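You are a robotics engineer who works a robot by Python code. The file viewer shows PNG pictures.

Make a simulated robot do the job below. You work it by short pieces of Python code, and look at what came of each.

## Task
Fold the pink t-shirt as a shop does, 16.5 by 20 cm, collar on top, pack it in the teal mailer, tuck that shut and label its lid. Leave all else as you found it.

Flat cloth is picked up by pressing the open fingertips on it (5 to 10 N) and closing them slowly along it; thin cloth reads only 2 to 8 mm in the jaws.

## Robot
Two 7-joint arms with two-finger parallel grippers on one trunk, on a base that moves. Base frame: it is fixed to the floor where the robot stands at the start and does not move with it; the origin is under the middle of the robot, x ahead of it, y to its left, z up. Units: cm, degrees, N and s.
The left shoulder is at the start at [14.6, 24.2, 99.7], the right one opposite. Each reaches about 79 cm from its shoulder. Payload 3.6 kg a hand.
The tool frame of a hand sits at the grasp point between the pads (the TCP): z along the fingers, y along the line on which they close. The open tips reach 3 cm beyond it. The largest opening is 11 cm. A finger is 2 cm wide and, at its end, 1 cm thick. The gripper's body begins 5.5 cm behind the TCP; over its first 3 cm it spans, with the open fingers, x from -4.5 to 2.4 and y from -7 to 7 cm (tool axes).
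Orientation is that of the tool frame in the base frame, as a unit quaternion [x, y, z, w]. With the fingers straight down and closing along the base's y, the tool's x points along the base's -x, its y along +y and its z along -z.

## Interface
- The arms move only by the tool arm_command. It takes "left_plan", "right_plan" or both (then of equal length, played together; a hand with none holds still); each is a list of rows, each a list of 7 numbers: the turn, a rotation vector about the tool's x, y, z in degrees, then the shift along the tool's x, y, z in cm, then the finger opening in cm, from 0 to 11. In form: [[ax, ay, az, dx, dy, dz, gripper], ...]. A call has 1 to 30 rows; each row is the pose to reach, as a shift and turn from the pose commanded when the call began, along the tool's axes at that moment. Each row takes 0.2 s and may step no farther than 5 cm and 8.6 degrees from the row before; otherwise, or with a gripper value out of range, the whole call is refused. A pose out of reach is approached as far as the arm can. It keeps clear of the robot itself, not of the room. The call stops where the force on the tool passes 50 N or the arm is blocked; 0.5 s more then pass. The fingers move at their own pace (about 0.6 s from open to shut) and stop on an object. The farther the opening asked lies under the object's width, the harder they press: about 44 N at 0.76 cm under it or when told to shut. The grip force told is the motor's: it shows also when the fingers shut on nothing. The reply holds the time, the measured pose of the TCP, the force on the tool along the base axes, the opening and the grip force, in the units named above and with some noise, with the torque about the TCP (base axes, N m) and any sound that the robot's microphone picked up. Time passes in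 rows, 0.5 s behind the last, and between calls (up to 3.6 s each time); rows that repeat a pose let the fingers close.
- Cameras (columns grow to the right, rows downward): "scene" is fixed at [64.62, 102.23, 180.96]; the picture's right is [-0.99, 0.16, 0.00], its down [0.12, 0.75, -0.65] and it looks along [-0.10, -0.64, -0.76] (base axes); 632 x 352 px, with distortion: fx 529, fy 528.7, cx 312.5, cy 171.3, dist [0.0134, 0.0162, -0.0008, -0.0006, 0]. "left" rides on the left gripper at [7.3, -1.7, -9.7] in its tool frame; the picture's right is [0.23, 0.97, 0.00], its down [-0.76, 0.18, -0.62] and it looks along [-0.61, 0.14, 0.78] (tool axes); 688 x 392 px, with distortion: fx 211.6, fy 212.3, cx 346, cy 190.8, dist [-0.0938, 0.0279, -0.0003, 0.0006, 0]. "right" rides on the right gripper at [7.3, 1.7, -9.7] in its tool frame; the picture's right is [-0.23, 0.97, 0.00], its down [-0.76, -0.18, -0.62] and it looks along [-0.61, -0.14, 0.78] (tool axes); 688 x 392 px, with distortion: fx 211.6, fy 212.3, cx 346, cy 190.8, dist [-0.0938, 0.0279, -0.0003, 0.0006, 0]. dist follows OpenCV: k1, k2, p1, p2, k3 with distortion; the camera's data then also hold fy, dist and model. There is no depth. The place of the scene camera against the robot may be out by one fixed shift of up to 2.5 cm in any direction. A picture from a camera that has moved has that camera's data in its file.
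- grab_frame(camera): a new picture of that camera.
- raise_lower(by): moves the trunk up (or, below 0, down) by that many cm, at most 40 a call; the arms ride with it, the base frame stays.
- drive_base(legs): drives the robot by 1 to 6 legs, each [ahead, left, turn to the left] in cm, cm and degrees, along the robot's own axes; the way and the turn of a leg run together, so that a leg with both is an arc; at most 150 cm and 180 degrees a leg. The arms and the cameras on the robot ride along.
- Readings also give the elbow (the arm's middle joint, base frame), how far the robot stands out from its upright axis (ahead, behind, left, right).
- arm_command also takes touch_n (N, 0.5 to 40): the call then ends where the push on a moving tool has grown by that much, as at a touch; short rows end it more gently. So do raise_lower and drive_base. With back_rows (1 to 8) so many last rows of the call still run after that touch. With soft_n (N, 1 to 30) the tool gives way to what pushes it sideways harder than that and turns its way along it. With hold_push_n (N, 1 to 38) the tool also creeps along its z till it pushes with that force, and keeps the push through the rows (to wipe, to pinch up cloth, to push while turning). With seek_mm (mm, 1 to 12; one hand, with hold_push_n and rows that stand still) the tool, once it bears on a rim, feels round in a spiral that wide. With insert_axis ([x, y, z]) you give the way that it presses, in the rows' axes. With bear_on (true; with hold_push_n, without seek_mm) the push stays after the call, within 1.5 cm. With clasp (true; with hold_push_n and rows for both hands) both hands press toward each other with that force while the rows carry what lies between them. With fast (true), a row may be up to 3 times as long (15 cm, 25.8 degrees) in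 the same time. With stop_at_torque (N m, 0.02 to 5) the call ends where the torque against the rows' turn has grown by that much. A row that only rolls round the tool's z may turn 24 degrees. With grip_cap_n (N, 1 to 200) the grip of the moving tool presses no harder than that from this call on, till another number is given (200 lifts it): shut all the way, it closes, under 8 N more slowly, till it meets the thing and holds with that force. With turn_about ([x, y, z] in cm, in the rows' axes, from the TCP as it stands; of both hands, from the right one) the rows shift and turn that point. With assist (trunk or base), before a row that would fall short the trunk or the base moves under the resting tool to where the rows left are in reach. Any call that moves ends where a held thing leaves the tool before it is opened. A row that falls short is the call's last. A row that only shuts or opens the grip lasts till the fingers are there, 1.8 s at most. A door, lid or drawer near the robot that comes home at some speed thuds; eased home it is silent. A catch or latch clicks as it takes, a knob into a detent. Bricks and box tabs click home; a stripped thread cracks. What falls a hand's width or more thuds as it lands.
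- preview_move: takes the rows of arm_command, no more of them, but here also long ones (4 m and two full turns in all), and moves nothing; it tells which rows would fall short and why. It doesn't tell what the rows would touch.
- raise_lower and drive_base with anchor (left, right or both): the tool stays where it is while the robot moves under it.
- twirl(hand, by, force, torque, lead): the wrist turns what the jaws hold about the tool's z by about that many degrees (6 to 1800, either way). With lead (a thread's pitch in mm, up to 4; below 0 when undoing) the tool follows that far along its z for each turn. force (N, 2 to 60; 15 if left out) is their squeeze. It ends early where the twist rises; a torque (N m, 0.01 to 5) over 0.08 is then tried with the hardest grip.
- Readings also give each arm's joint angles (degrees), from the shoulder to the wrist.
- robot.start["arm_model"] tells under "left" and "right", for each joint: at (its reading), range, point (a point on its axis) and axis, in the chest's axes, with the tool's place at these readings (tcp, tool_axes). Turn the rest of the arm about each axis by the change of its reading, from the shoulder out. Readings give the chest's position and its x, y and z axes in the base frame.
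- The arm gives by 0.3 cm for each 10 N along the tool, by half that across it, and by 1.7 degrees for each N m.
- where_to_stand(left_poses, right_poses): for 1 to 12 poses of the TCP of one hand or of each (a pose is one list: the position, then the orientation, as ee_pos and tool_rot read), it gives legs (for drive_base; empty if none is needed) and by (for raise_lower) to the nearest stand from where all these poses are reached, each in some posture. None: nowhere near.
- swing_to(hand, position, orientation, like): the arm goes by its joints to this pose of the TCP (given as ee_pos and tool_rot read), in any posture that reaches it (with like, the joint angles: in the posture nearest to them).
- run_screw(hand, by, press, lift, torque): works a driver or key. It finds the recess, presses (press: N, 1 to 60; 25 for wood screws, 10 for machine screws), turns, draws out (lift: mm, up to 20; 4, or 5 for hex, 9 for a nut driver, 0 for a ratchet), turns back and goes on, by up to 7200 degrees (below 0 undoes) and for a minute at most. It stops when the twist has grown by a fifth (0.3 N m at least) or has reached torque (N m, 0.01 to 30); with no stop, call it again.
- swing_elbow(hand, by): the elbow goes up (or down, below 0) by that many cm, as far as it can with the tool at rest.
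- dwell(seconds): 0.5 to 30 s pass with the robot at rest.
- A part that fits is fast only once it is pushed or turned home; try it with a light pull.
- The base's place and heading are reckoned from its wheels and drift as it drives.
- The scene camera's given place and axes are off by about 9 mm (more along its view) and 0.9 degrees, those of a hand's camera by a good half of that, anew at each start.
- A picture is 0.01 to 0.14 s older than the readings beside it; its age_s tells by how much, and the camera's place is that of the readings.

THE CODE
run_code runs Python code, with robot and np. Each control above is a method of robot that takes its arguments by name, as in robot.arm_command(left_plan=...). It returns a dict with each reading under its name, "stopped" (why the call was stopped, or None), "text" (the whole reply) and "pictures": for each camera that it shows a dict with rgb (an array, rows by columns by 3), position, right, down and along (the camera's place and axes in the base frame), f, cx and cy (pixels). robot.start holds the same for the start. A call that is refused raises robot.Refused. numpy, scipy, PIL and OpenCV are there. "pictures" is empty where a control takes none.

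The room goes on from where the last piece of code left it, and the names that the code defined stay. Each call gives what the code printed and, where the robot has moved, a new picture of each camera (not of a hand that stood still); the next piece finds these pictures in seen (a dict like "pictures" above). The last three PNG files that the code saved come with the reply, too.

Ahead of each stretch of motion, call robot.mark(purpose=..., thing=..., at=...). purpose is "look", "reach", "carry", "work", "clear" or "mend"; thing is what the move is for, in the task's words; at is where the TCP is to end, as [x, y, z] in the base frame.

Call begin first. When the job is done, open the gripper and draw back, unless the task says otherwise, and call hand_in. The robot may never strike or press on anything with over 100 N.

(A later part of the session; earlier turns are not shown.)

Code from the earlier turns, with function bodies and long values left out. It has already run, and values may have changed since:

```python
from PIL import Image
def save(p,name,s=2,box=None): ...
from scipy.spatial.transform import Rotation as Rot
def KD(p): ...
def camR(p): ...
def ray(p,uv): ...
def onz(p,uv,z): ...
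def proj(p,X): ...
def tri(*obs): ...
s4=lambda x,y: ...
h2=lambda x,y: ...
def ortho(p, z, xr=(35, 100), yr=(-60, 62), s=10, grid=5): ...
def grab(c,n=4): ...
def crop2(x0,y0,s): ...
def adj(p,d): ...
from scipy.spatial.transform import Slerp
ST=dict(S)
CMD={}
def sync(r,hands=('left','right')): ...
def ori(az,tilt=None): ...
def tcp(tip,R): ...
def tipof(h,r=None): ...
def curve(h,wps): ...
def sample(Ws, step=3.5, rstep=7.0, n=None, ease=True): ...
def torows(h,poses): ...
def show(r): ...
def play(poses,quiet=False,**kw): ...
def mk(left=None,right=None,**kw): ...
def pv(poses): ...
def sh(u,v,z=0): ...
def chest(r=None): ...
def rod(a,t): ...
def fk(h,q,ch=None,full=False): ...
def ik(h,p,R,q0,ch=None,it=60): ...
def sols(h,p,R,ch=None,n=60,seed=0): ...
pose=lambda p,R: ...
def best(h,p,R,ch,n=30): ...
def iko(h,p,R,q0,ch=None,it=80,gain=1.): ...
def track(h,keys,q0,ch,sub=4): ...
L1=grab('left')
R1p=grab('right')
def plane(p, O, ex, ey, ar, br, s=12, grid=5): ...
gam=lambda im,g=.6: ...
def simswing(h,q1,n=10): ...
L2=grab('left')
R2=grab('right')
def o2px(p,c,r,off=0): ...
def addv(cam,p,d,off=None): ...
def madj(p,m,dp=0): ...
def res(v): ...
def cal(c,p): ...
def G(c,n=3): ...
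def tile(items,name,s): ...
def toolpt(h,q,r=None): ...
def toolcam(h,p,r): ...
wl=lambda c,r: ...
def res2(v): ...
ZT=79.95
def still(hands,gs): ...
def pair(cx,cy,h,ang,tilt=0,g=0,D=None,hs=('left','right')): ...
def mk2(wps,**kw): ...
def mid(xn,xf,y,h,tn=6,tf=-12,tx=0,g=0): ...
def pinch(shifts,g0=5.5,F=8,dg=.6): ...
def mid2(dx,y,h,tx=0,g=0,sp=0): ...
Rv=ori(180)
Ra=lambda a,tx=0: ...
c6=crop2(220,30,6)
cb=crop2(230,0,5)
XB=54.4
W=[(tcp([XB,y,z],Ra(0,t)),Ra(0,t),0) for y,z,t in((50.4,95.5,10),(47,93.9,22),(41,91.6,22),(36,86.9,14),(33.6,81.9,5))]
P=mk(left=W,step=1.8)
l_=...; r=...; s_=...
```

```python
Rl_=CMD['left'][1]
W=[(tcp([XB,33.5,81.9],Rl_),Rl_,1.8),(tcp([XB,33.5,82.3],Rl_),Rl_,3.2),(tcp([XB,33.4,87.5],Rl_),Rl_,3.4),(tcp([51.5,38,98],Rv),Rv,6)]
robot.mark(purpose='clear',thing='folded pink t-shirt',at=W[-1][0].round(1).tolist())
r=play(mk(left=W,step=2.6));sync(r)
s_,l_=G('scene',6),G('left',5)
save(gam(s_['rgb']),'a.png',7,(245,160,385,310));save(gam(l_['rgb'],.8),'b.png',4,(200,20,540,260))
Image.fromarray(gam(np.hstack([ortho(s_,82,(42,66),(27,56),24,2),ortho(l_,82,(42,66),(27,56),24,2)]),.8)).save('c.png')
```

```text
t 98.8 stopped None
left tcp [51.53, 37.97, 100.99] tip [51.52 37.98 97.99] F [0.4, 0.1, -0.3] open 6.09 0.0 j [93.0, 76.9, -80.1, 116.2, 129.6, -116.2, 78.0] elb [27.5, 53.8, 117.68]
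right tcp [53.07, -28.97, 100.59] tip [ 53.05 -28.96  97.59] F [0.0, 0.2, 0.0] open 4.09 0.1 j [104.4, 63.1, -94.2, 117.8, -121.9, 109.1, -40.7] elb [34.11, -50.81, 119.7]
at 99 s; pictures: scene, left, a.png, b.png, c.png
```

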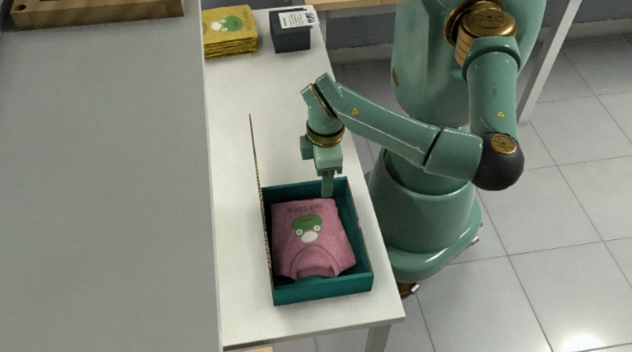

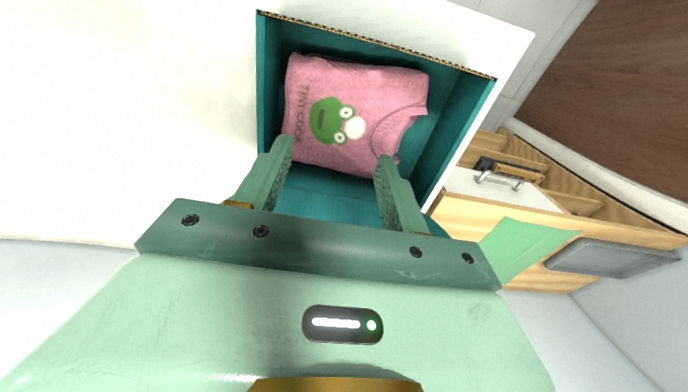

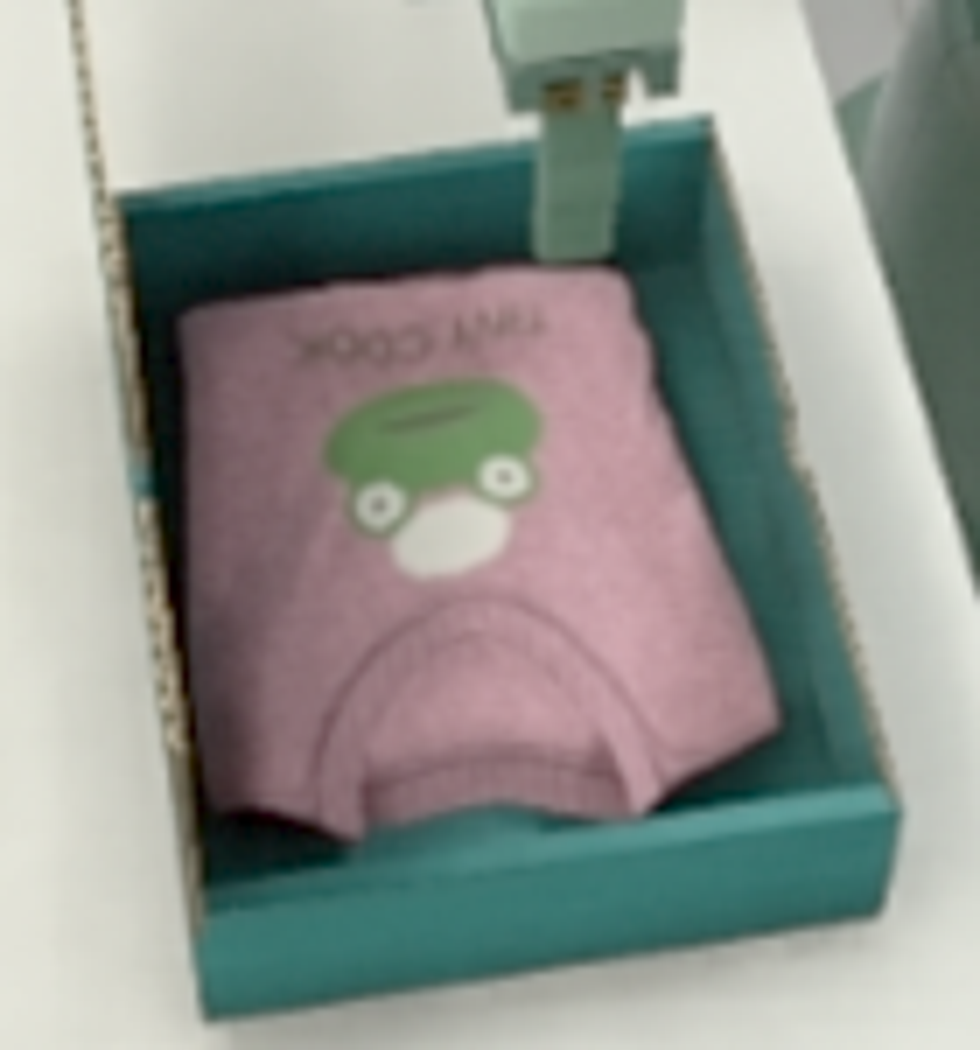

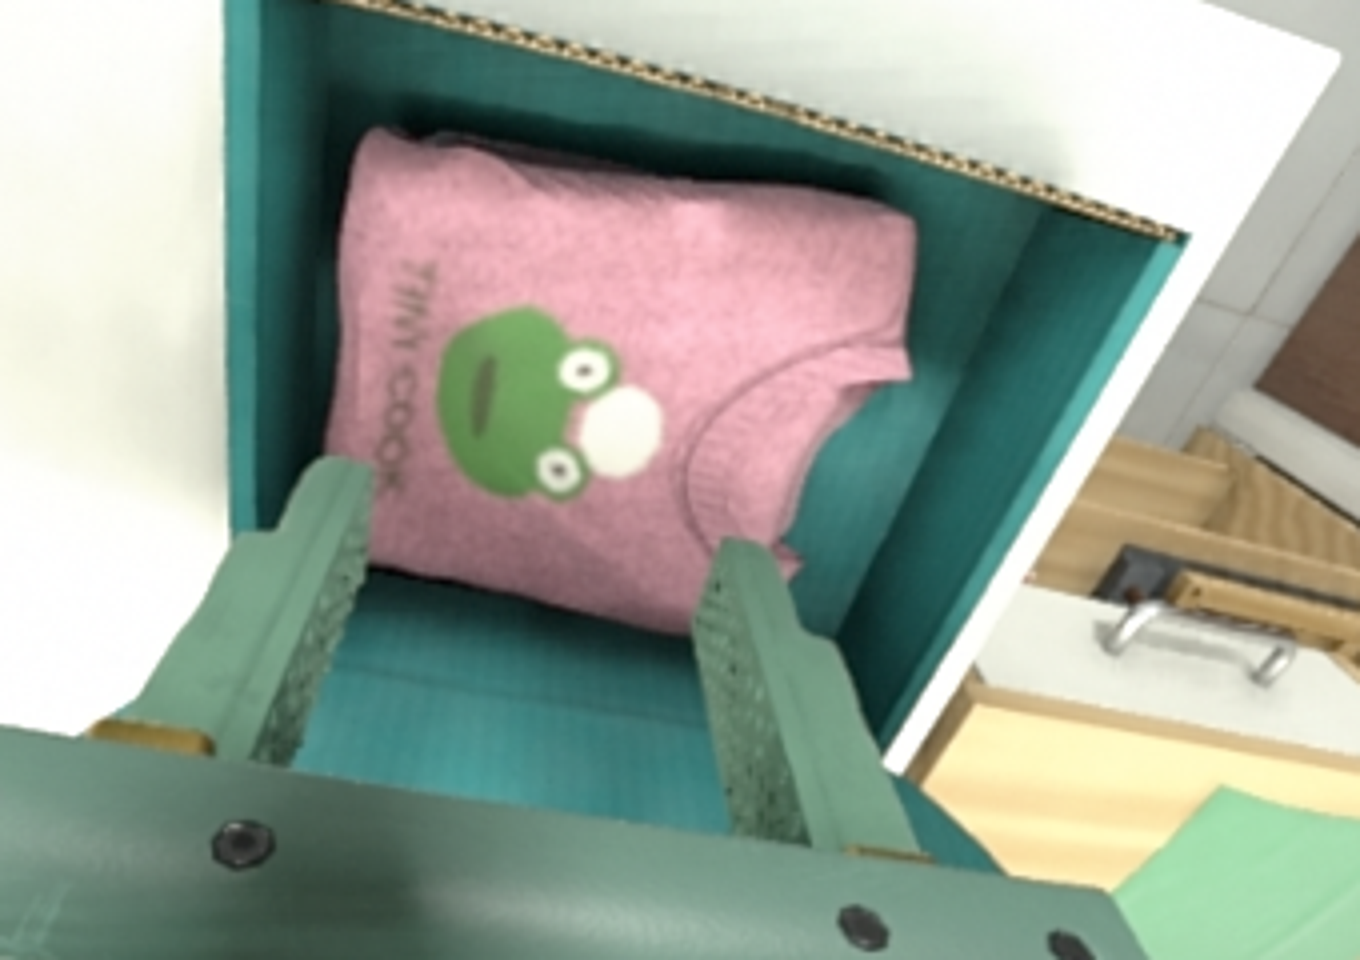

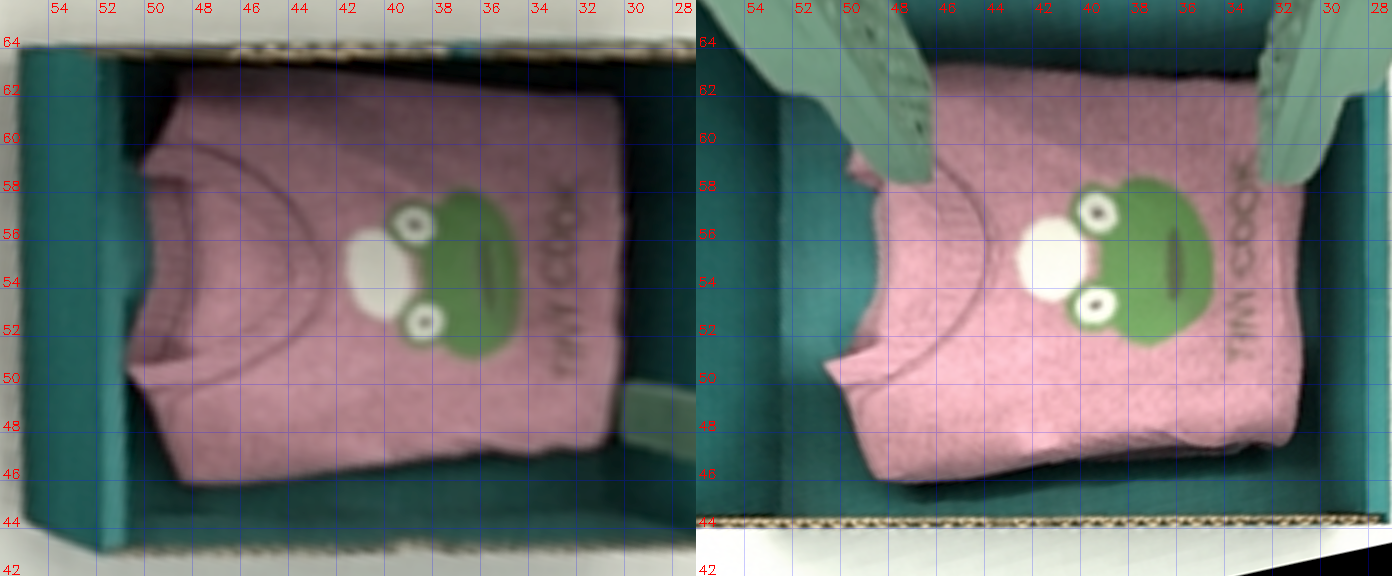

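```python
Image.fromarray(gam(np.hstack([plane(cal(c,p),[64,0,0],[0,-1,0],[0,0,1],(-45,-20),(84,116),18,2) for c,p in(('right',R1p),('right',R2),('left',L2))]))).save('a.png')
Image.fromarray(gam(np.hstack([plane(cal(c,p),[64,0,0],[0,-1,0],[0,0,1],(-62,-20),(78,104),16,2) for c,p in(('left',L1),)]+[plane(l_,[64,0,0],[0,-1,0],[0,0,1],(-62,-20),(78,104),16,2)]))).save('b.png')
for z in(111,112,113): print(onz(s_,(250,114.5),z).round(2))
Rlab=G('right',5);save(Rlab,'c.png',7,(270,60,430,235))
```

```text
[ 64.15  30.62 111.  ]
[ 64.15  31.67 112.  ]
[ 64.15  32.72 113.  ]
at 99 s; pictures: a.png, b.png, c.png
```

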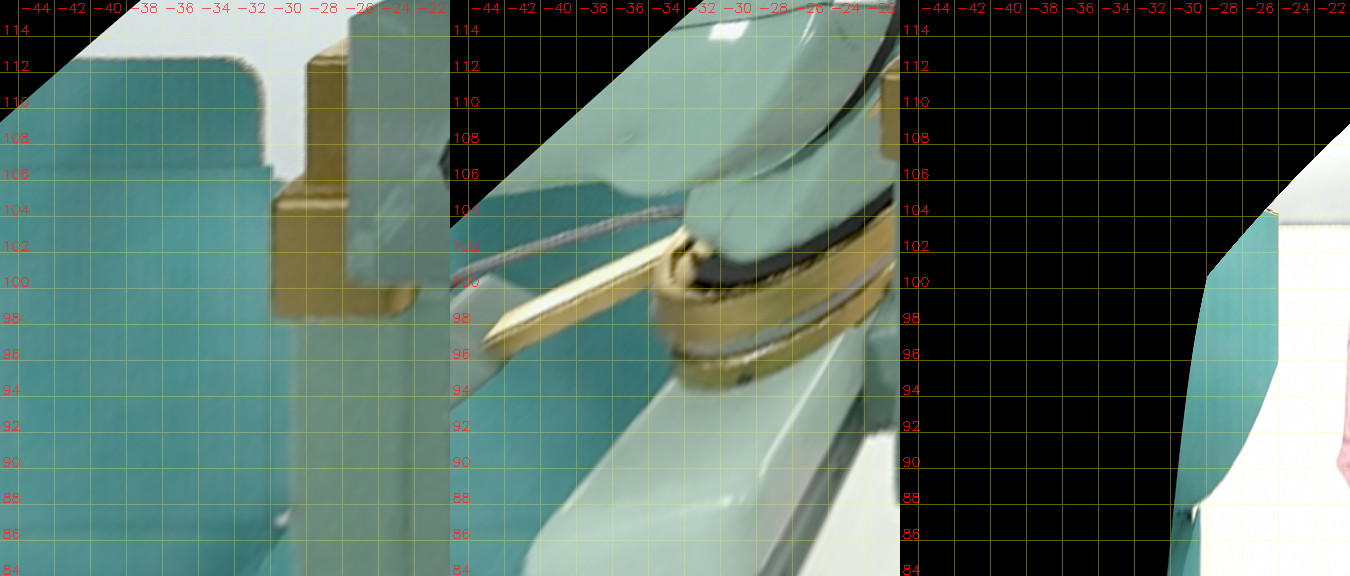

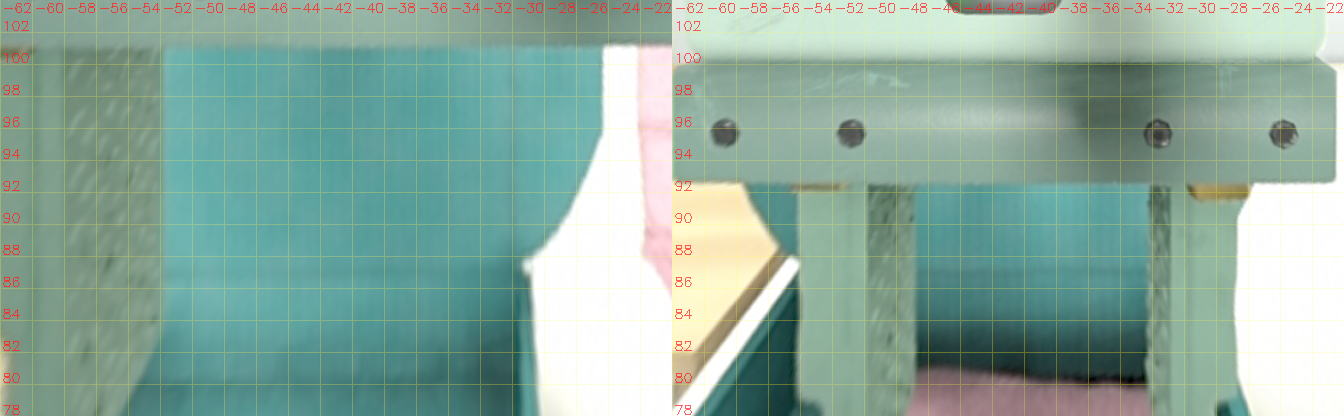

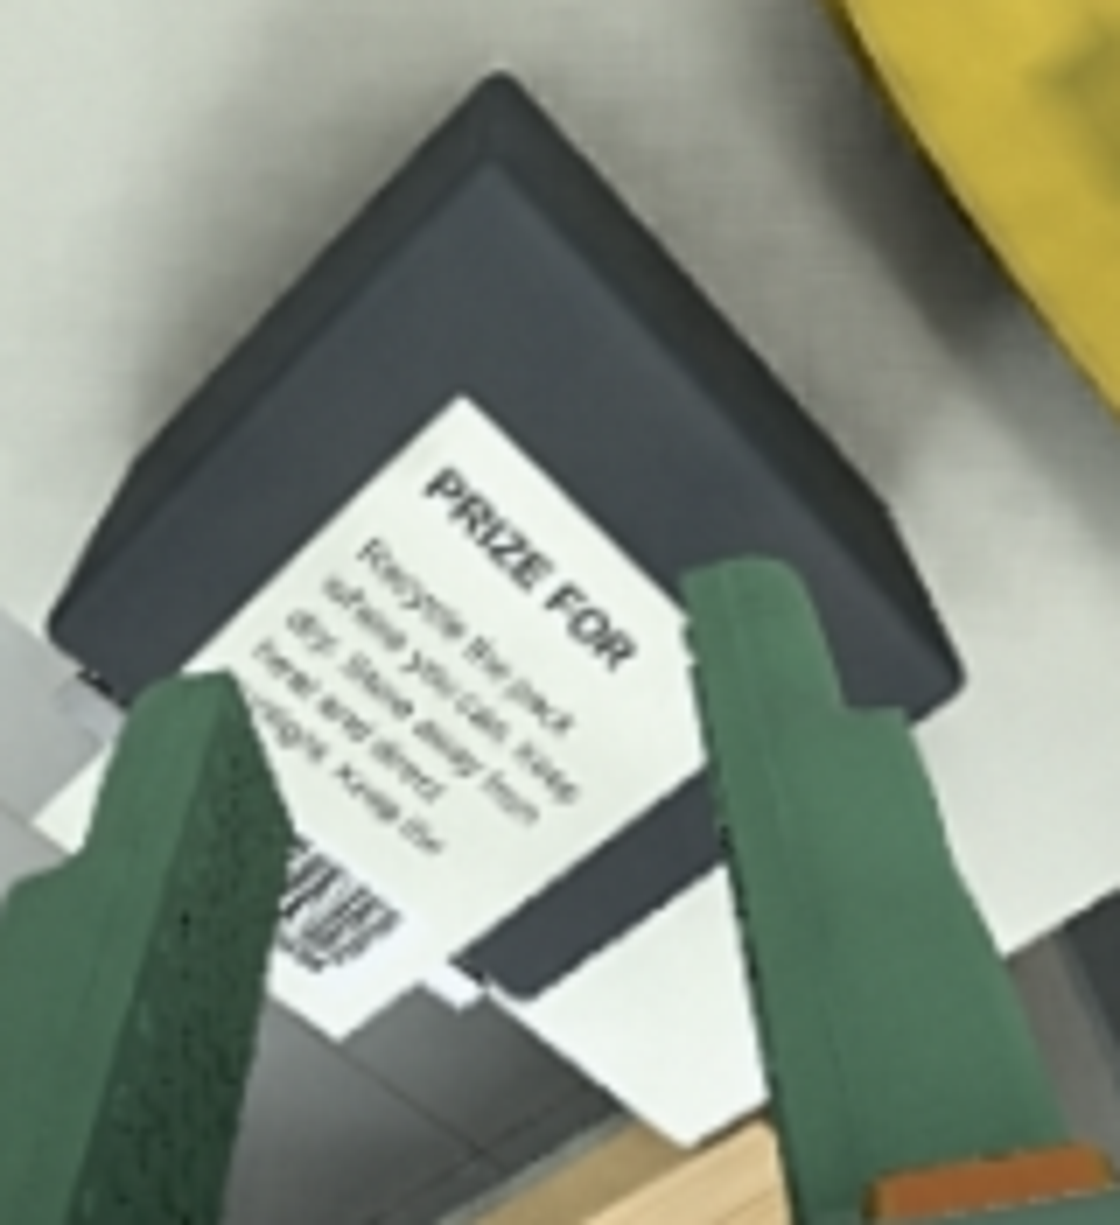

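```python
def hor(a,i,roll=0):
    a,i=np.radians([a,i]);z=np.array([np.cos(i)*np.cos(a),np.cos(i)*np.sin(a),-np.sin(i)]);x=np.array([np.sin(i)*np.cos(a),np.sin(i)*np.sin(a),np.cos(i)])
    return Rot.from_matrix(np.stack([x,np.cross(z,x),z],1))*Rot.from_rotvec([0,0,np.radians(roll)])
def about(tip,R,c,axis,deg):
    Q=Rot.from_rotvec(np.radians(deg)*np.array(axis,float));t=np.array(c)+Q.apply(np.array(tip,float)-c);return tcp(t,Q*R),Q*R
XL=64.1;ZF=106.7;YR=29.9;YL=53.1
def flapR(f,back=0): R=hor(90,15);return about(np.array([XL,32.3,ZF+3.6])-back*R.as_matrix()[:,2],R,[XL,0,ZF],[0,-1,0],f)
def wingR(f,back=0,i=20): R=hor(90,i);return about(np.array([XL,YR-2.8,99])-back*R.as_matrix()[:,2],R,[XL,YR,0],[0,0,-1],f)
def wingL(f,back=0,i=20,roll=0): R=hor(270,i,roll);return about(np.array([XL,YL+2.8,99])-back*R.as_matrix()[:,2],R,[XL,YL,0],[0,0,1],f)
c0,cR=chest()
for bx,by in((6,32),(8,38)):
    sft=np.array([bx-9.83,by-.16,0]);ch=(c0+sft,cR);print('== base',bx,by)
    kR=[(CMD['right'][0]+sft,CMD['right'][1]),flapR(0,5),flapR(0),flapR(60),flapR(125),flapR(85,5),wingR(0,6),wingR(0),wingR(50),wingR(100),wingR(125)]
    track('right',kR,ST['right_joint angles'],ch,6)
    for roll in(0,180):
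        print(' left roll',roll)
        kL=[(CMD['left'][0]+sft,CMD['left'][1]),wingL(0,6,roll=roll),wingL(0,roll=roll),wingL(50,roll=roll),wingL(100,roll=roll),wingL(125,roll=roll)]
        track('left',kL,ST['left_joint angles'],ch,8)
```

```text
== base 6 32
    [ 49.   3. 101.] [ 105.   63.  -95.  118. -121.  108.  -41.] 0.0 26 [ 30. -19. 120.]
    [ 64.  25. 112.] [ 80.  34. -59.  77. -67.  72. -83.] 0.0 57 [ 40.  -8. 111.]
    [ 64.  29. 111.] [ 81.  30. -63.  77. -66.  65. -80.] 0.0 53 [ 41.  -6. 111.]
    [ 60.  29. 109.] [  65.   37.  -56.  100.  -75.   39. -119.] 0.0 44 [ 36.  -9. 105.]
    [ 61.  29. 104.] [  37.   14.  -22.   91.  -90.   63. -172.] 12.9 0 [31.  1. 93.]
    [ 58.  25. 107.] [  42.   32.  -29.  105.  -87.   54. -151.] 0.0 21 [31. -8. 97.]
    [ 64.  19. 102.] [ 67.  37. -52.  73. -78.  82. -96.] 0.0 60 [ 37.  -9. 106.]
    [ 64.  24. 100.] [ 68.  32. -59.  73. -74.  73. -93.] 0.0 55 [ 38.  -7. 106.]
    [ 60.  26. 100.] [  40.   30.  -42.  120. -164.   58.    5.] 2.1 0 [30. -7. 95.]
    [ 59.  31. 100.] [ 128.  -16. -139.  109. -161.   98.  120.] 0.0 3 [ 40.  18. 131.]
    [ 59.  33. 100.] [ 117.  -23. -132.   83. -153.  119.  101.] 0.0 0 [ 41.  22. 125.]
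 left roll 0
    [ 48.  70. 101.] [  94.   77.  -81.  116.  129. -116.   78.] 0.0 28 [ 24.  86. 118.]
    [ 64.  64. 102.] [  64.   35.  -16.   45.  157. -137.  146.] 0.0 7 [ 37.  73. 106.]
    [ 64.  59. 100.] [  58.   32.  -16.   56.  149. -124.  143.] 0.0 15 [ 36.  72. 103.]
    [ 60.  57. 100.] [ 20.  50. -11. 117.  84. -47. 172.] 1.4 0 [21. 80. 99.]
    [ 59.  52. 100.] [ 12. -23.   3. 131.  -3. -68. 172.] 7.6 0 [18. 44. 90.]
    [ 59.  50. 100.] [ 21. -23.  -1. 114. -62. -67. 172.] 26.6 0 [23. 44. 91.]
 left roll 180
    [ 48.  70. 101.] [  94.   77.  -81.  116.  129. -116.   78.] 0.0 28 [ 24.  86. 118.]
    [ 64.  64. 102.] [  64.   34.  -11.   45.  155. -140.  -30.] 0.0 9 [ 37.  73. 106.]
    [ 64.  59. 100.] [  57.   29.   -9.   56.  146. -130.  -33.] 0.0 18 [ 36.  71. 102.]
    [ 60.  57. 100.] [ 18.  36.  -0. 117.  85. -64.  -6.] 0.0 27 [21. 74. 94.]
    [ 59.  52. 100.] [ 24.  22. -30. 131.   9. -97.  73.] 0.0 13 [24. 66. 91.]
    [ 59.  50. 100.] [  34.    8.  -40.  115.   -1. -125.   97.] 0.0 29 [29. 58. 91.]
== base 8 38
    [ 51.   9. 101.] [ 105.   63.  -95.  118. -121.  108.  -41.] 0.0 26 [ 32. -13. 120.]
    [ 64.  25. 112.] [ 78.  44. -59.  82. -63.  76. -87.] 0.0 62 [ 39.  -6. 111.]
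    [ 64.  29. 111.] [ 78.  39. -61.  84. -64.  69. -83.] 0.0 60 [ 40.  -4. 110.]
    [ 60.  29. 109.] [  58.   45.  -48.  105.  -72.   45. -125.] 0.0 39 [ 35.  -7. 104.]
    [ 61.  29. 104.] [  32.   18.  -14.   97.  -90.   71. -172.] 13.3 0 [30.  4. 92.]
    [ 58.  25. 107.] [  33.   35.  -16.  108.  -87.   65. -156.] 0.0 16 [29. -4. 96.]
    [ 64.  19. 102.] [  61.   43.  -44.   75.  -81.   91. -101.] 0.0 66 [ 36.  -6. 105.]
    [ 64.  24. 100.] [ 63.  39. -51.  78. -77.  80. -96.] 0.0 62 [ 37.  -4. 105.]
    [ 60.  26. 100.] [  31.   39.  -32.  126. -159.   55.   -1.] 0.0 5 [28. -5. 96.]
    [ 59.  31. 100.] [ 133.  -14. -146.  121. -164.   97.  132.] 0.3 0 [ 42.  23. 133.]
    [ 59.  33. 100.] [ 123.  -16. -135.   99. -152.  117.  111.] 0.0 7 [ 43.  24. 128.]
 left roll 0
    [ 50.  76. 101.] [  94.   77.  -81.  116.  129. -116.   78.] 0.0 28 [ 26.  92. 118.]
    [ 64.  64. 102.] [  55.   38.  -19.   67.  152. -118.  145.] 0.0 12 [ 36.  80. 103.]
    [ 64.  59. 100.] [  52.   34.  -22.   72.  144. -107.  142.] 0.0 20 [ 36.  78. 101.]
    [ 60.  57. 100.] [  20.   -2.   14.  124.   78. -100.  172.] 0.8 0 [25. 62. 88.]
    [ 59.  52. 100.] [  3. -23.  -9. 131. -18. -61. 172.] 10.9 0 [16. 49. 90.]
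    [ 59.  50. 100.] [ 16. -23. -12. 110. -68. -77. 172.] 30.4 0 [22. 49. 90.]
 left roll 180
    [ 50.  76. 101.] [  94.   77.  -81.  116.  129. -116.   78.] 0.0 28 [ 26.  92. 118.]
    [ 64.  64. 102.] [  53.   34.  -12.   67.  149. -124.  -30.] 0.0 15 [ 36.  79. 102.]
    [ 64.  59. 100.] [  50.   28.  -11.   72.  140. -117.  -31.] 0.0 24 [36. 76. 99.]
    [ 60.  57. 100.] [ 19.  37. -11. 124.  71. -59.   7.] 0.0 20 [23. 80. 94.]
    [ 59.  52. 100.] [  28.   17.  -42.  130.    5. -107.   81.] 0.0 14 [28. 69. 90.]
    [ 59.  50. 100.] [  33.   -1.  -45.  112.   -7. -130.  101.] 0.0 22 [31. 59. 91.]
at 99 s; pictures: none, as the robot has not moved
```

```python
def wingR(f,back=0,i=35,s=7.5): R=hor(90,i);return about(np.array([XL,YR-2.8,87+s])-back*R.as_matrix()[:,2],R,[XL,YR,0],[0,0,-1],f)
def wingL(f,back=0,i=40,s=7.5): R=hor(270,i,180);return about(np.array([XL,YL+2.8,87+s])-back*R.as_matrix()[:,2],R,[XL,YL,0],[0,0,1],f)
def trk(h,keys,q0,ch,sub=5,it=12):
    q=np.array(q0,float);out=[];mm=999;ee=0;dq=0;j6=999
    for a,b in zip(keys[:-1],keys[1:]):
        sl=Slerp([0,1],Rot.concatenate([a[1],b[1]]))
        for t in np.arange(1,sub+1)/sub:
            q1,e,m=iko(h,a[0]+(b[0]-a[0])*t,sl(t),q,ch,it+4);dq=max(dq,np.abs(q1-q).max());q=q1;mm=min(mm,m);ee=max(ee,e);j6=min(j6,abs(q[5]))
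        out.append(q.round().astype(int).tolist())
    return round(mm),round(ee,1),round(dq),round(j6),out
import time;t0=time.time()
for bx,by,dz in((6,26,0),(6,32,0),(6,38,0),(2,38,0),(9.8,32,0),(6,32,-8),(6,32,8),(6,38,8),(9.8,32,12)):
    sft=np.array([bx-9.83,by-.16,dz]);ch=(c0+sft,cR)
    for i in(25,35):
        kR=[(CMD['right'][0]+sft,CMD['right'][1]),wingR(0,6,i)]+[wingR(f,0,i) for f in(0,30,60,90,120)]
        a=trk('right',kR,ST['right_joint angles'],ch);print((bx,by,dz),i,'R',a[:4],a[4][1],a[4][3],a[4][-1])
    kL=[(CMD['left'][0]+sft,CMD['left'][1]),wingL(0,6)]+[wingL(f) for f in(0,30,60,90,120)]
    a=trk('left',kL,ST['left_joint angles'],ch);print('            L',a[:4],a[4][1],a[4][3],a[4][-1])
print(time.time()-t0)
```

```text
(6, 26, 0) 25 R (0, np.float64(14.0), 54, 26) [71, 25, -69, 69, -73, 63, -89] [100, 21, -118, 118, -164, 71, 86] [106, -23, -129, 71, -159, 116, 95]
(6, 26, 0) 35 R (0, np.float64(5.0), 26, 40) [77, 24, -73, 71, -83, 66, -79] [105, 19, -119, 112, -164, 62, 83] [109, -22, -124, 73, -149, 109, 96]
            L (13, np.float64(0.0), 30, 74) [62, 38, -24, 54, 138, -127, -40] [24, 50, -10, 115, 79, -74, 18] [35, 20, -29, 119, 36, -132, 100]
(6, 32, 0) 25 R (0, np.float64(15.6), 58, 23) [71, 32, -68, 70, -71, 69, -95] [62, 37, -75, 122, -164, 67, 44] [113, -20, -134, 86, -154, 111, 106]
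(6, 32, 0) 35 R (0, np.float64(6.6), 29, 39) [76, 32, -72, 73, -80, 70, -85] [89, 35, -101, 118, -164, 64, 60] [114, -14, -128, 88, -148, 105, 104]
            L (16, np.float64(0.0), 28, 73) [60, 36, -28, 64, 134, -117, -37] [31, 47, -22, 119, 70, -75, 30] [37, 11, -35, 116, 32, -138, 105]
(6, 38, 0) 25 R (0, np.float64(16.9), 61, 21) [71, 38, -69, 68, -68, 75, -103] [36, 38, -44, 123, -164, 61, 17] [117, -13, -137, 98, -155, 108, 114]
(6, 38, 0) 35 R (0, np.float64(7.9), 31, 38) [76, 38, -72, 72, -77, 75, -93] [69, 46, -78, 121, -164, 63, 38] [118, -6, -131, 99, -149, 102, 110]
            L (19, np.float64(0.0), 26, 72) [60, 34, -34, 70, 130, -107, -35] [39, 43, -34, 121, 62, -78, 42] [39, 3, -40, 109, 28, -141, 109]
(2, 38, 0) 25 R (0, np.float64(14.3), 55, 22) [75, 29, -69, 51, -70, 84, -112] [43, 36, -48, 114, -164, 56, 17] [114, -11, -137, 90, -155, 103, 109]
(2, 38, 0) 35 R (0, np.float64(5.5), 25, 38) [79, 30, -73, 56, -78, 82, -102] [72, 43, -77, 112, -164, 58, 35] [115, -5, -131, 90, -149, 98, 104]
            L (23, np.float64(0.0), 26, 73) [67, 26, -31, 53, 127, -113, -40] [43, 39, -35, 112, 64, -76, 36] [48, 7, -44, 100, 35, -136, 113]
(9.8, 32, 0) 25 R (0, np.float64(17.6), 59, 25) [68, 38, -69, 83, -71, 62, -89] [64, 40, -81, 131, -164, 74, 48] [115, -21, -133, 93, -153, 116, 110]
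(9.8, 32, 0) 35 R (0, np.float64(8.7), 34, 40) [74, 38, -72, 86, -82, 64, -78] [98, 34, -112, 126, -164, 69, 71] [116, -15, -127, 95, -148, 109, 108]
            L (10, np.float64(0.0), 28, 70) [53, 43, -29, 77, 137, -111, -35] [24, 52, -19, 127, 68, -74, 35] [30, 7, -32, 124, 27, -141, 101]
(6, 32, -8) 25 R (0, np.float64(9.5), 36, 32) [78, 35, -67, 76, -72, 71, -86] [92, 39, -95, 125, -164, 68, 61] [125, -17, -127, 92, -148, 112, 101]
(6, 32, -8) 35 R (0, np.float64(0.7), 16, 48) [84, 33, -71, 77, -81, 75, -79] [99, 37, -97, 121, -163, 68, 54] [124, -11, -122, 91, -142, 107, 97]
            L (10, np.float64(0.0), 26, 81) [68, 38, -30, 67, 142, -123, -25] [45, 53, -26, 122, 82, -83, 40] [96, 35, -90, 118, 92, -137, 158]
(6, 32, 8) 25 R (0, np.float64(21.7), 79, 15) [65, 27, -69, 58, -69, 69, -108] [20, 15, -34, 111, -164, 55, -3] [100, -22, -140, 76, -159, 109, 109]
(6, 32, 8) 35 R (0, np.float64(11.8), 40, 30) [69, 28, -73, 64, -78, 67, -95] [71, 34, -93, 112, -164, 61, 55] [102, -17, -133, 80, -154, 102, 108]
            L (21, np.float64(0.0), 30, 64) [55, 32, -27, 55, 127, -112, -51] [21, 41, -20, 112, 61, -65, 18] [28, 11, -34, 109, 14, -116, 96]
(6, 38, 8) 25 R (0, np.float64(22.9), 77, 10) [65, 32, -69, 57, -68, 76, -115] [14, 16, -22, 112, -164, 53, -16] [104, -16, -143, 89, -160, 107, 118]
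(6, 38, 8) 35 R (0, np.float64(13.2), 42, 29) [69, 34, -73, 63, -76, 72, -103] [45, 40, -61, 114, -164, 58, 26] [106, -9, -137, 91, -155, 100, 115]
            L (25, np.float64(0.0), 28, 61) [55, 31, -35, 62, 125, -101, -48] [28, 38, -32, 114, 52, -67, 31] [33, 5, -42, 103, 14, -122, 105]
(9.8, 32, 12) 25 R (0, np.float64(35.9), 82, 10) [59, 30, -69, 65, -68, 63, -108] [2, -6, -15, 111, -164, 51, -38] [7, -23, -26, 80, -69, -74, -89]
(9.8, 32, 12) 35 R (0, np.float64(16.3), 51, 28) [63, 31, -74, 72, -78, 60, -93] [53, 35, -80, 116, -164, 65, 45] [97, -19, -136, 82, -157, 105, 113]
            L (20, np.float64(0.0), 31, 56) [46, 36, -29, 64, 127, -103, -55] [11, 40, -18, 115, 56, -58, 15] [18, 10, -33, 111, 4, -108, 93]
3.290435552597046
at 99 s; pictures: none, as the robot has not moved
```

```python
def flapL(f,back=0): R=hor(270,15);return about(np.array([XL,50.7,ZF+3.6])-back*R.as_matrix()[:,2],R,[XL,0,ZF],[0,-1,0],f)
def labR(tip,a,i,roll): R=hor(a,i,roll);return tcp(tip,R),R
for bx,by,dz in((6,32,0),(5,35,0),(5,35,-4),(3,34,0)):
    sft=np.array([bx-9.83,by-.16,dz]);ch=(c0+sft,cR)
    for i in(42,48):
        kR=[(CMD['right'][0]+sft,CMD['right'][1]),wingR(0,6,i,8)]+[wingR(f,0,i,8) for f in(0,30,60,90,120)]
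        a=trk('right',kR,ST['right_joint angles'],ch);print((bx,by,dz),i,'R',a[:4],a[4][1],a[4][3],a[4][-1])
    kL=[(CMD['left'][0]+sft,CMD['left'][1]),flapL(0,5),flapL(0),flapL(45),flapL(90),flapL(128),flapL(90,6),wingL(0,6,42,8)]+[wingL(f,0,42,8) for f in(0,30,60,90,120)]
    a=trk('left',kL,ST['left_joint angles'],ch);print('            L',a[:4],a[4][1],a[4][4],a[4][7],a[4][-1])
    for roll in(90,-90):
        p,R=labR([42,-35,88],0,0,roll)
        print('   label',roll,[(round(m),q.round().astype(int).tolist()) for m,q,e in sols('right',p,R,ch,25)[:2]])
```

```text
(6, 32, 0) 42 R (0, np.float64(0.4), 15, 49) [80, 31, -75, 75, -87, 72, -79] [94, 34, -101, 115, -163, 65, 53] [114, -10, -123, 88, -143, 102, 100]
(6, 32, 0) 48 R (10, np.float64(0.0), 13, 57) [84, 30, -78, 75, -92, 75, -75] [98, 31, -102, 112, -152, 66, 49] [113, -6, -120, 87, -140, 100, 96]
            L (0, np.float64(5.5), 28, 77) [65, 34, -23, 68, 153, -112, 152] [36, 14, 13, 82, 142, -109, 20] [60, 36, -27, 65, 133, -119, -34] [40, 13, -36, 115, 41, -143, 111]
   label 90 [(53, [-13, 31, 53, 70, -67, 66, -27]), (46, [5, 23, 74, 70, -107, 89, -25])]
   label -90 [(60, [-4, 87, -63, 70, 57, 92, 81]), (32, [-34, 50, 29, 70, -7, 55, 125])]
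(5, 35, 0) 42 R (0, np.float64(0.5), 16, 49) [81, 33, -75, 71, -85, 76, -85] [89, 39, -95, 115, -161, 64, 46] [115, -5, -125, 92, -144, 99, 101]
(5, 35, 0) 48 R (9, np.float64(0.0), 13, 57) [84, 32, -77, 72, -90, 78, -81] [94, 37, -98, 112, -150, 65, 42] [114, -2, -121, 91, -140, 97, 97]
            L (0, np.float64(4.2), 26, 77) [66, 31, -25, 68, 149, -108, 151] [37, 13, 8, 82, 138, -103, 17] [61, 32, -28, 65, 130, -117, -33] [43, 9, -39, 111, 39, -144, 113]
   label 90 [(57, [-9, 37, 51, 59, -66, 70, -31]), (53, [8, 30, 72, 59, -106, 89, -30])]
   label -90 [(57, [0, 83, -63, 59, 53, 89, 90]), (41, [-25, 51, 28, 59, -17, 60, 131])]
(5, 35, -4) 42 R (5, np.float64(0.0), 14, 53) [85, 34, -74, 73, -85, 78, -82] [95, 40, -95, 117, -155, 66, 44] [120, -4, -122, 93, -141, 101, 97]
(5, 35, -4) 48 R (15, np.float64(0.0), 13, 61) [88, 32, -77, 73, -90, 81, -79] [99, 37, -96, 113, -145, 68, 39] [119, 0, -119, 92, -138, 100, 93]
            L (0, np.float64(6.1), 28, 81) [71, 33, -27, 68, 152, -107, 154] [39, 14, 8, 86, 137, -100, 22] [65, 34, -30, 67, 134, -119, -28] [80, 28, -77, 112, 87, -146, 156]
   label 90 [(52, [7, 29, 73, 68, -108, 89, -21]), (50, [-16, 39, 52, 68, -60, 63, -23])]
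   label -90 [(55, [1, 92, -68, 68, 57, 91, 88]), (26, [-40, 58, 30, 68, 3, 56, 125])]
(3, 34, 0) 42 R (1, np.float64(0.0), 16, 48) [82, 28, -75, 63, -85, 78, -89] [90, 36, -96, 110, -158, 61, 45] [113, -6, -124, 85, -144, 98, 97]
(3, 34, 0) 48 R (12, np.float64(0.0), 15, 56) [85, 27, -78, 64, -90, 79, -85] [95, 34, -98, 107, -148, 63, 41] [112, -3, -120, 84, -140, 96, 93]
            L (0, np.float64(4.8), 27, 77) [69, 27, -22, 58, 149, -115, 151] [41, 12, 10, 75, 138, -107, 16] [65, 29, -27, 55, 129, -120, -37] [47, 13, -41, 107, 43, -140, 114]
   label 90 [(58, [-8, 37, 49, 61, -66, 66, -29]), (51, [9, 28, 70, 61, -105, 86, -27])]
   label -90 [(59, [5, 83, -65, 61, 54, 85, 90]), (38, [-28, 76, -15, 61, -99, -73, -42])]
at 99 s; pictures: none, as the robot has not moved
```

```python
robot.mark(purpose='reach',thing='teal mailer lid',at=[64.1,58.4,112.4])
r=robot.drive_base(legs=[[-5.0,33.8,0]]);ST.update(r);sync(r);show(r);print(r['robot x, y, heading'],r['chest position'])
s_,l_,r_=G('scene',5),G('left'),G('right')
save(l_,'a.png',2);save(r_,'b.png',2)
```

```text
t 101.6 stopped None
left tcp [46.52, 71.53, 101.01] tip [46.51 71.54 98.01] F [0.2, 0.2, -0.3] open 6.09 0.1 j [93.0, 76.9, -80.1, 116.2, 129.6, -116.2, 78.0] elb [22.4, 87.38, 117.7]
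right tcp [48.21, 4.64, 100.58] tip [48.19  4.65 97.58] F [0.0, 0.0, 0.0] open 4.09 0.1 j [104.5, 63.1, -94.2, 117.8, -121.9, 109.1, -40.7] elb [29.17, -17.2, 119.7]
[5.25, 33.58, 0.1] [10.66, 33.45, 118.46]
at 102 s; pictures: scene, right, left, a.png, b.png
```

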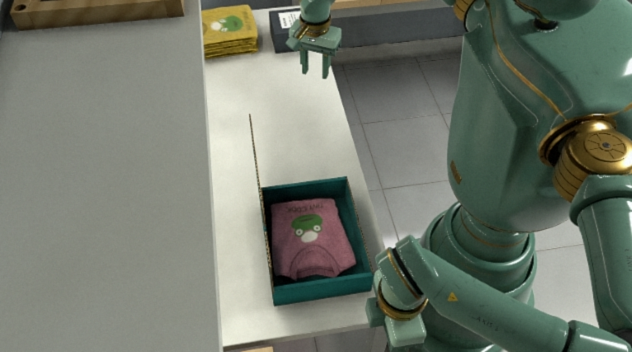

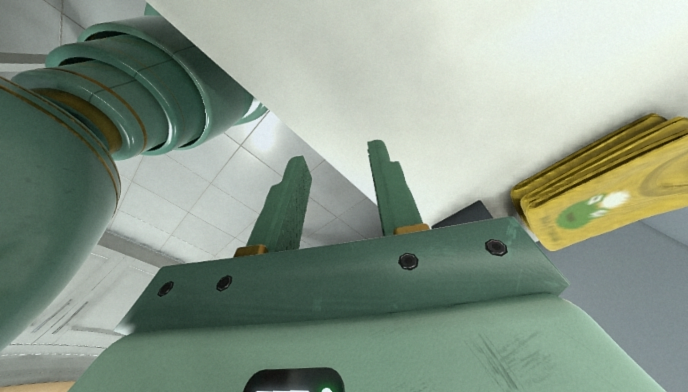

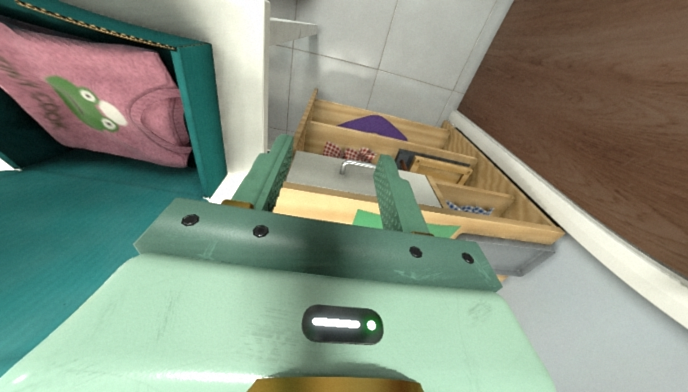

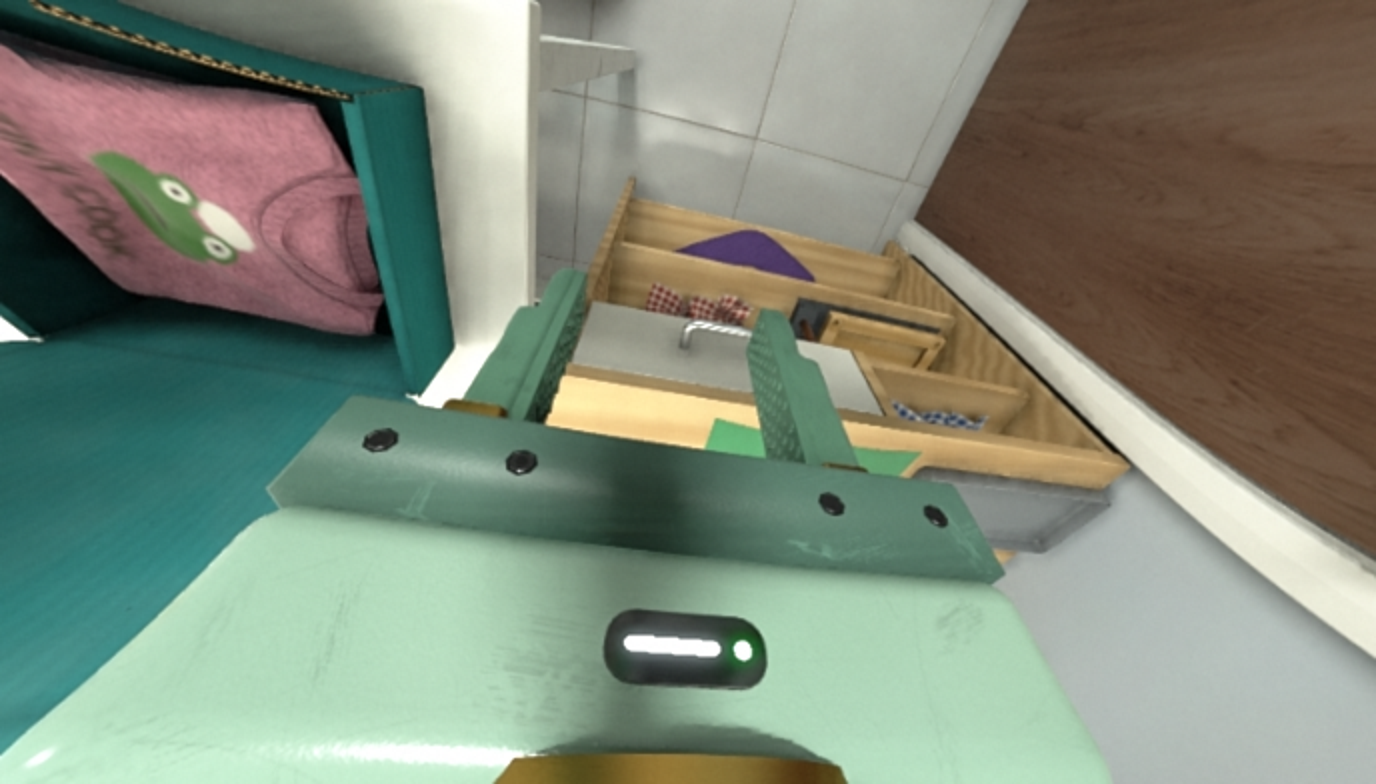

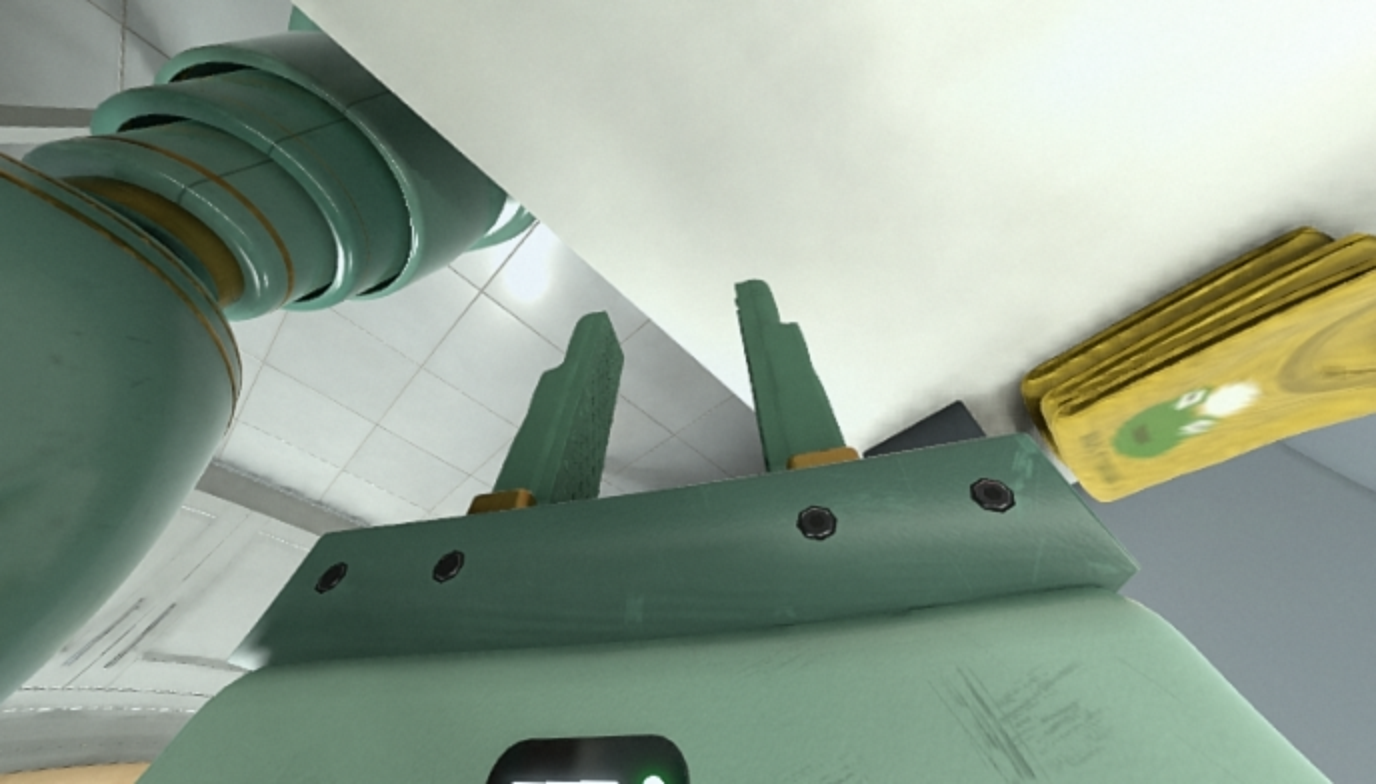

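```python
print('box NL top',onz(l_,h2(357,97),86.9).round(2),'NL bottom',onz(l_,h2(419,86),ZT).round(2),'FL bottom',onz(l_,h2(456,346),ZT).round(2))
print('sideboard corner',tri((s_,(272.5,346.5)),(l_,h2(565,376))))
for h,p in(('left',l_),('right',r_)):
    print(h,[proj(s_,toolpt(h,[0,sg*(ST[h+'_opening']/2+.5),3]))[0].round(1).tolist() for sg in(-1,1)])
save(s_,'a.png',10,(280,30,350,100))
def wp(t,g): return (t[0],t[1],g)
preL=wp(flapL(0,6),2.6)
for viaR in(None,hor(225,60),hor(250,70),hor(215,45),hor(260,50)):
    W=([] if viaR is None else [(np.array([54,66,108.]),viaR,4)])+[preL]
    r=pv(mk(left=W))
```

```text
box NL top [43.87 54.56 86.9 ] NL bottom [43.84 54.17 79.95] FL bottom [64.   54.7  79.95]
sideboard corner (array([64.97, 63.98, 80.97]), [0.93, 0.93])
left [[384.1, 317.9], [395.4, 360.7]]
right [[322.3, 75.4], [302.4, 70.6]]
18 rows: left hand would fall short: row 8, 9, 10, 11, 12, 13, 14, 15, 16, 17, 18 (row 8: joint 5 at its end (1 is at the shoulder); short by 1.6 cm and 7.0 degrees; another posture of the arm reaches the last pose; with assist the robot looks for a place from which the rows are in reach)
19 rows: left hand would fall short: row 7, 8, 9, 10, 11, 12, 13, 14, 15, 16, 17, 18, 19 (row 7: joint 5 at its end (1 is at the shoulder); short by 0.5 cm and 2.0 degrees; another posture of the arm reaches the last pose; with assist the robot looks for a place from which the rows are in reach)
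21 rows: every row is in reach
19 rows: left hand would fall short: row 6, 7, 8, 9, 10, 11, 12, 13, 14, 15, 16, 17, 18, 19 (row 6: joint 5 at its end (1 is at the shoulder); short by 1.6 cm and 7.0 degrees; another posture of the arm reaches the last pose; with assist the robot looks for a place from which the rows are in reach)
20 rows: every row is in reach
at 102 s; pictures: scene, a.png
```

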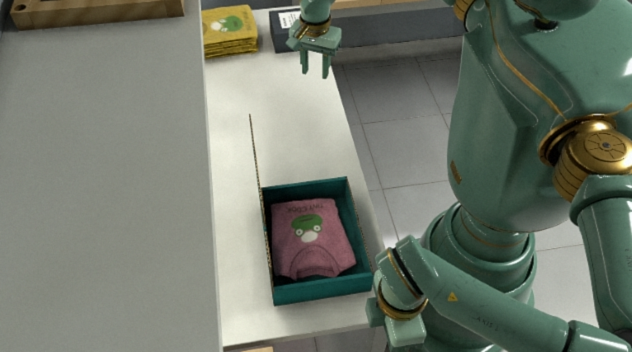

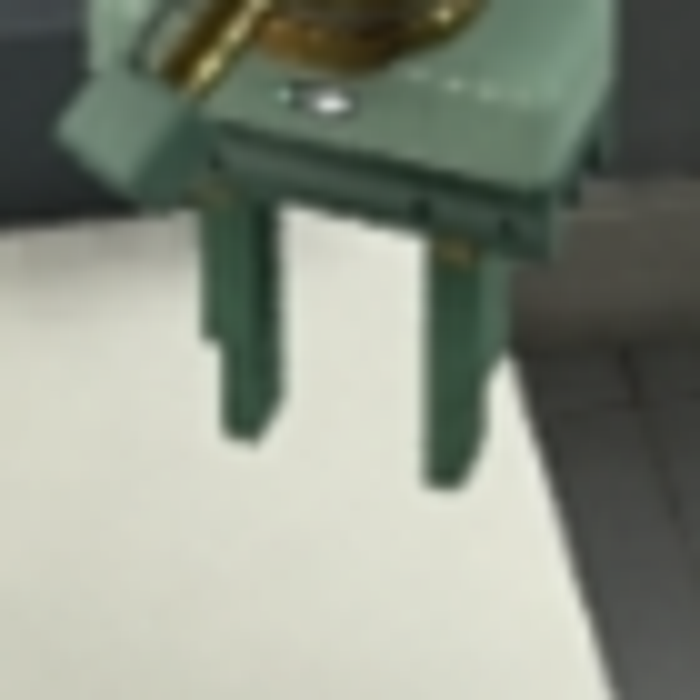

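```python
IR,IL,SW=46,42,8
preR=wp(wingR(0,8,IR,SW),2.6)
preL=wp(flapL(0,6),2.6)
WL=[(np.array([55,66,109.]),hor(260,50),4),preL]
WR=[(np.array([58,12,102.]),hor(80,64),3.2),preR]
P=mk(left=WL,right=WR,rstep=7.6);r=pv(P)
seqL=[wp(flapL(f),1) for f in(0,40,80,128,90)]+[wp(flapL(90,7),3),wp(wingL(0,8,IL,SW),3)]+[wp(wingL(f,0,IL,SW),1) for f in(0,40,80,120)]
r2=pv(mk(left=WL+seqL))
r3=pv(mk(right=WR+[wp(wingR(f,0,IR,SW),1) for f in(0,30,60,90,110)]))
if 'short' not in r['text']:
    robot.mark(purpose='reach',thing='teal mailer lid',at=flapL(0)[0].round(1).tolist())
    r=play(P);sync(r)
    s_,l_,r_=G('scene',5),G('left'),G('right')
    save(gam(l_['rgb'],.8),'a.png',4,(190,0,490,240));save(gam(r_['rgb'],.7),'b.png',4,(190,0,490,240))
```

```text
19 rows: every row is in reach
82 rows: every row is in reach
28 rows: every row is in reach
t 105.9 stopped None
left tcp [64.07, 59.47, 112.68] tip [ 64.07  56.57 111.9 ] F [-0.4, -0.5, -0.5] open 2.6 0.1 j [73.1, 39.4, -33.2, 58.2, 163.6, -114.8, 147.6] elb [36.2, 76.29, 109.6]
right tcp [64.08, 19.57, 102.88] tip [ 64.08  21.65 100.72] F [0.0, 0.1, -0.8] open 2.69 0.1 j [88.8, 37.8, -76.1, 73.6, -86.7, 84.3, -84.6] elb [38.71, -7.5, 114.41]
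at 106 s; pictures: scene, right, left, a.png, b.png
```

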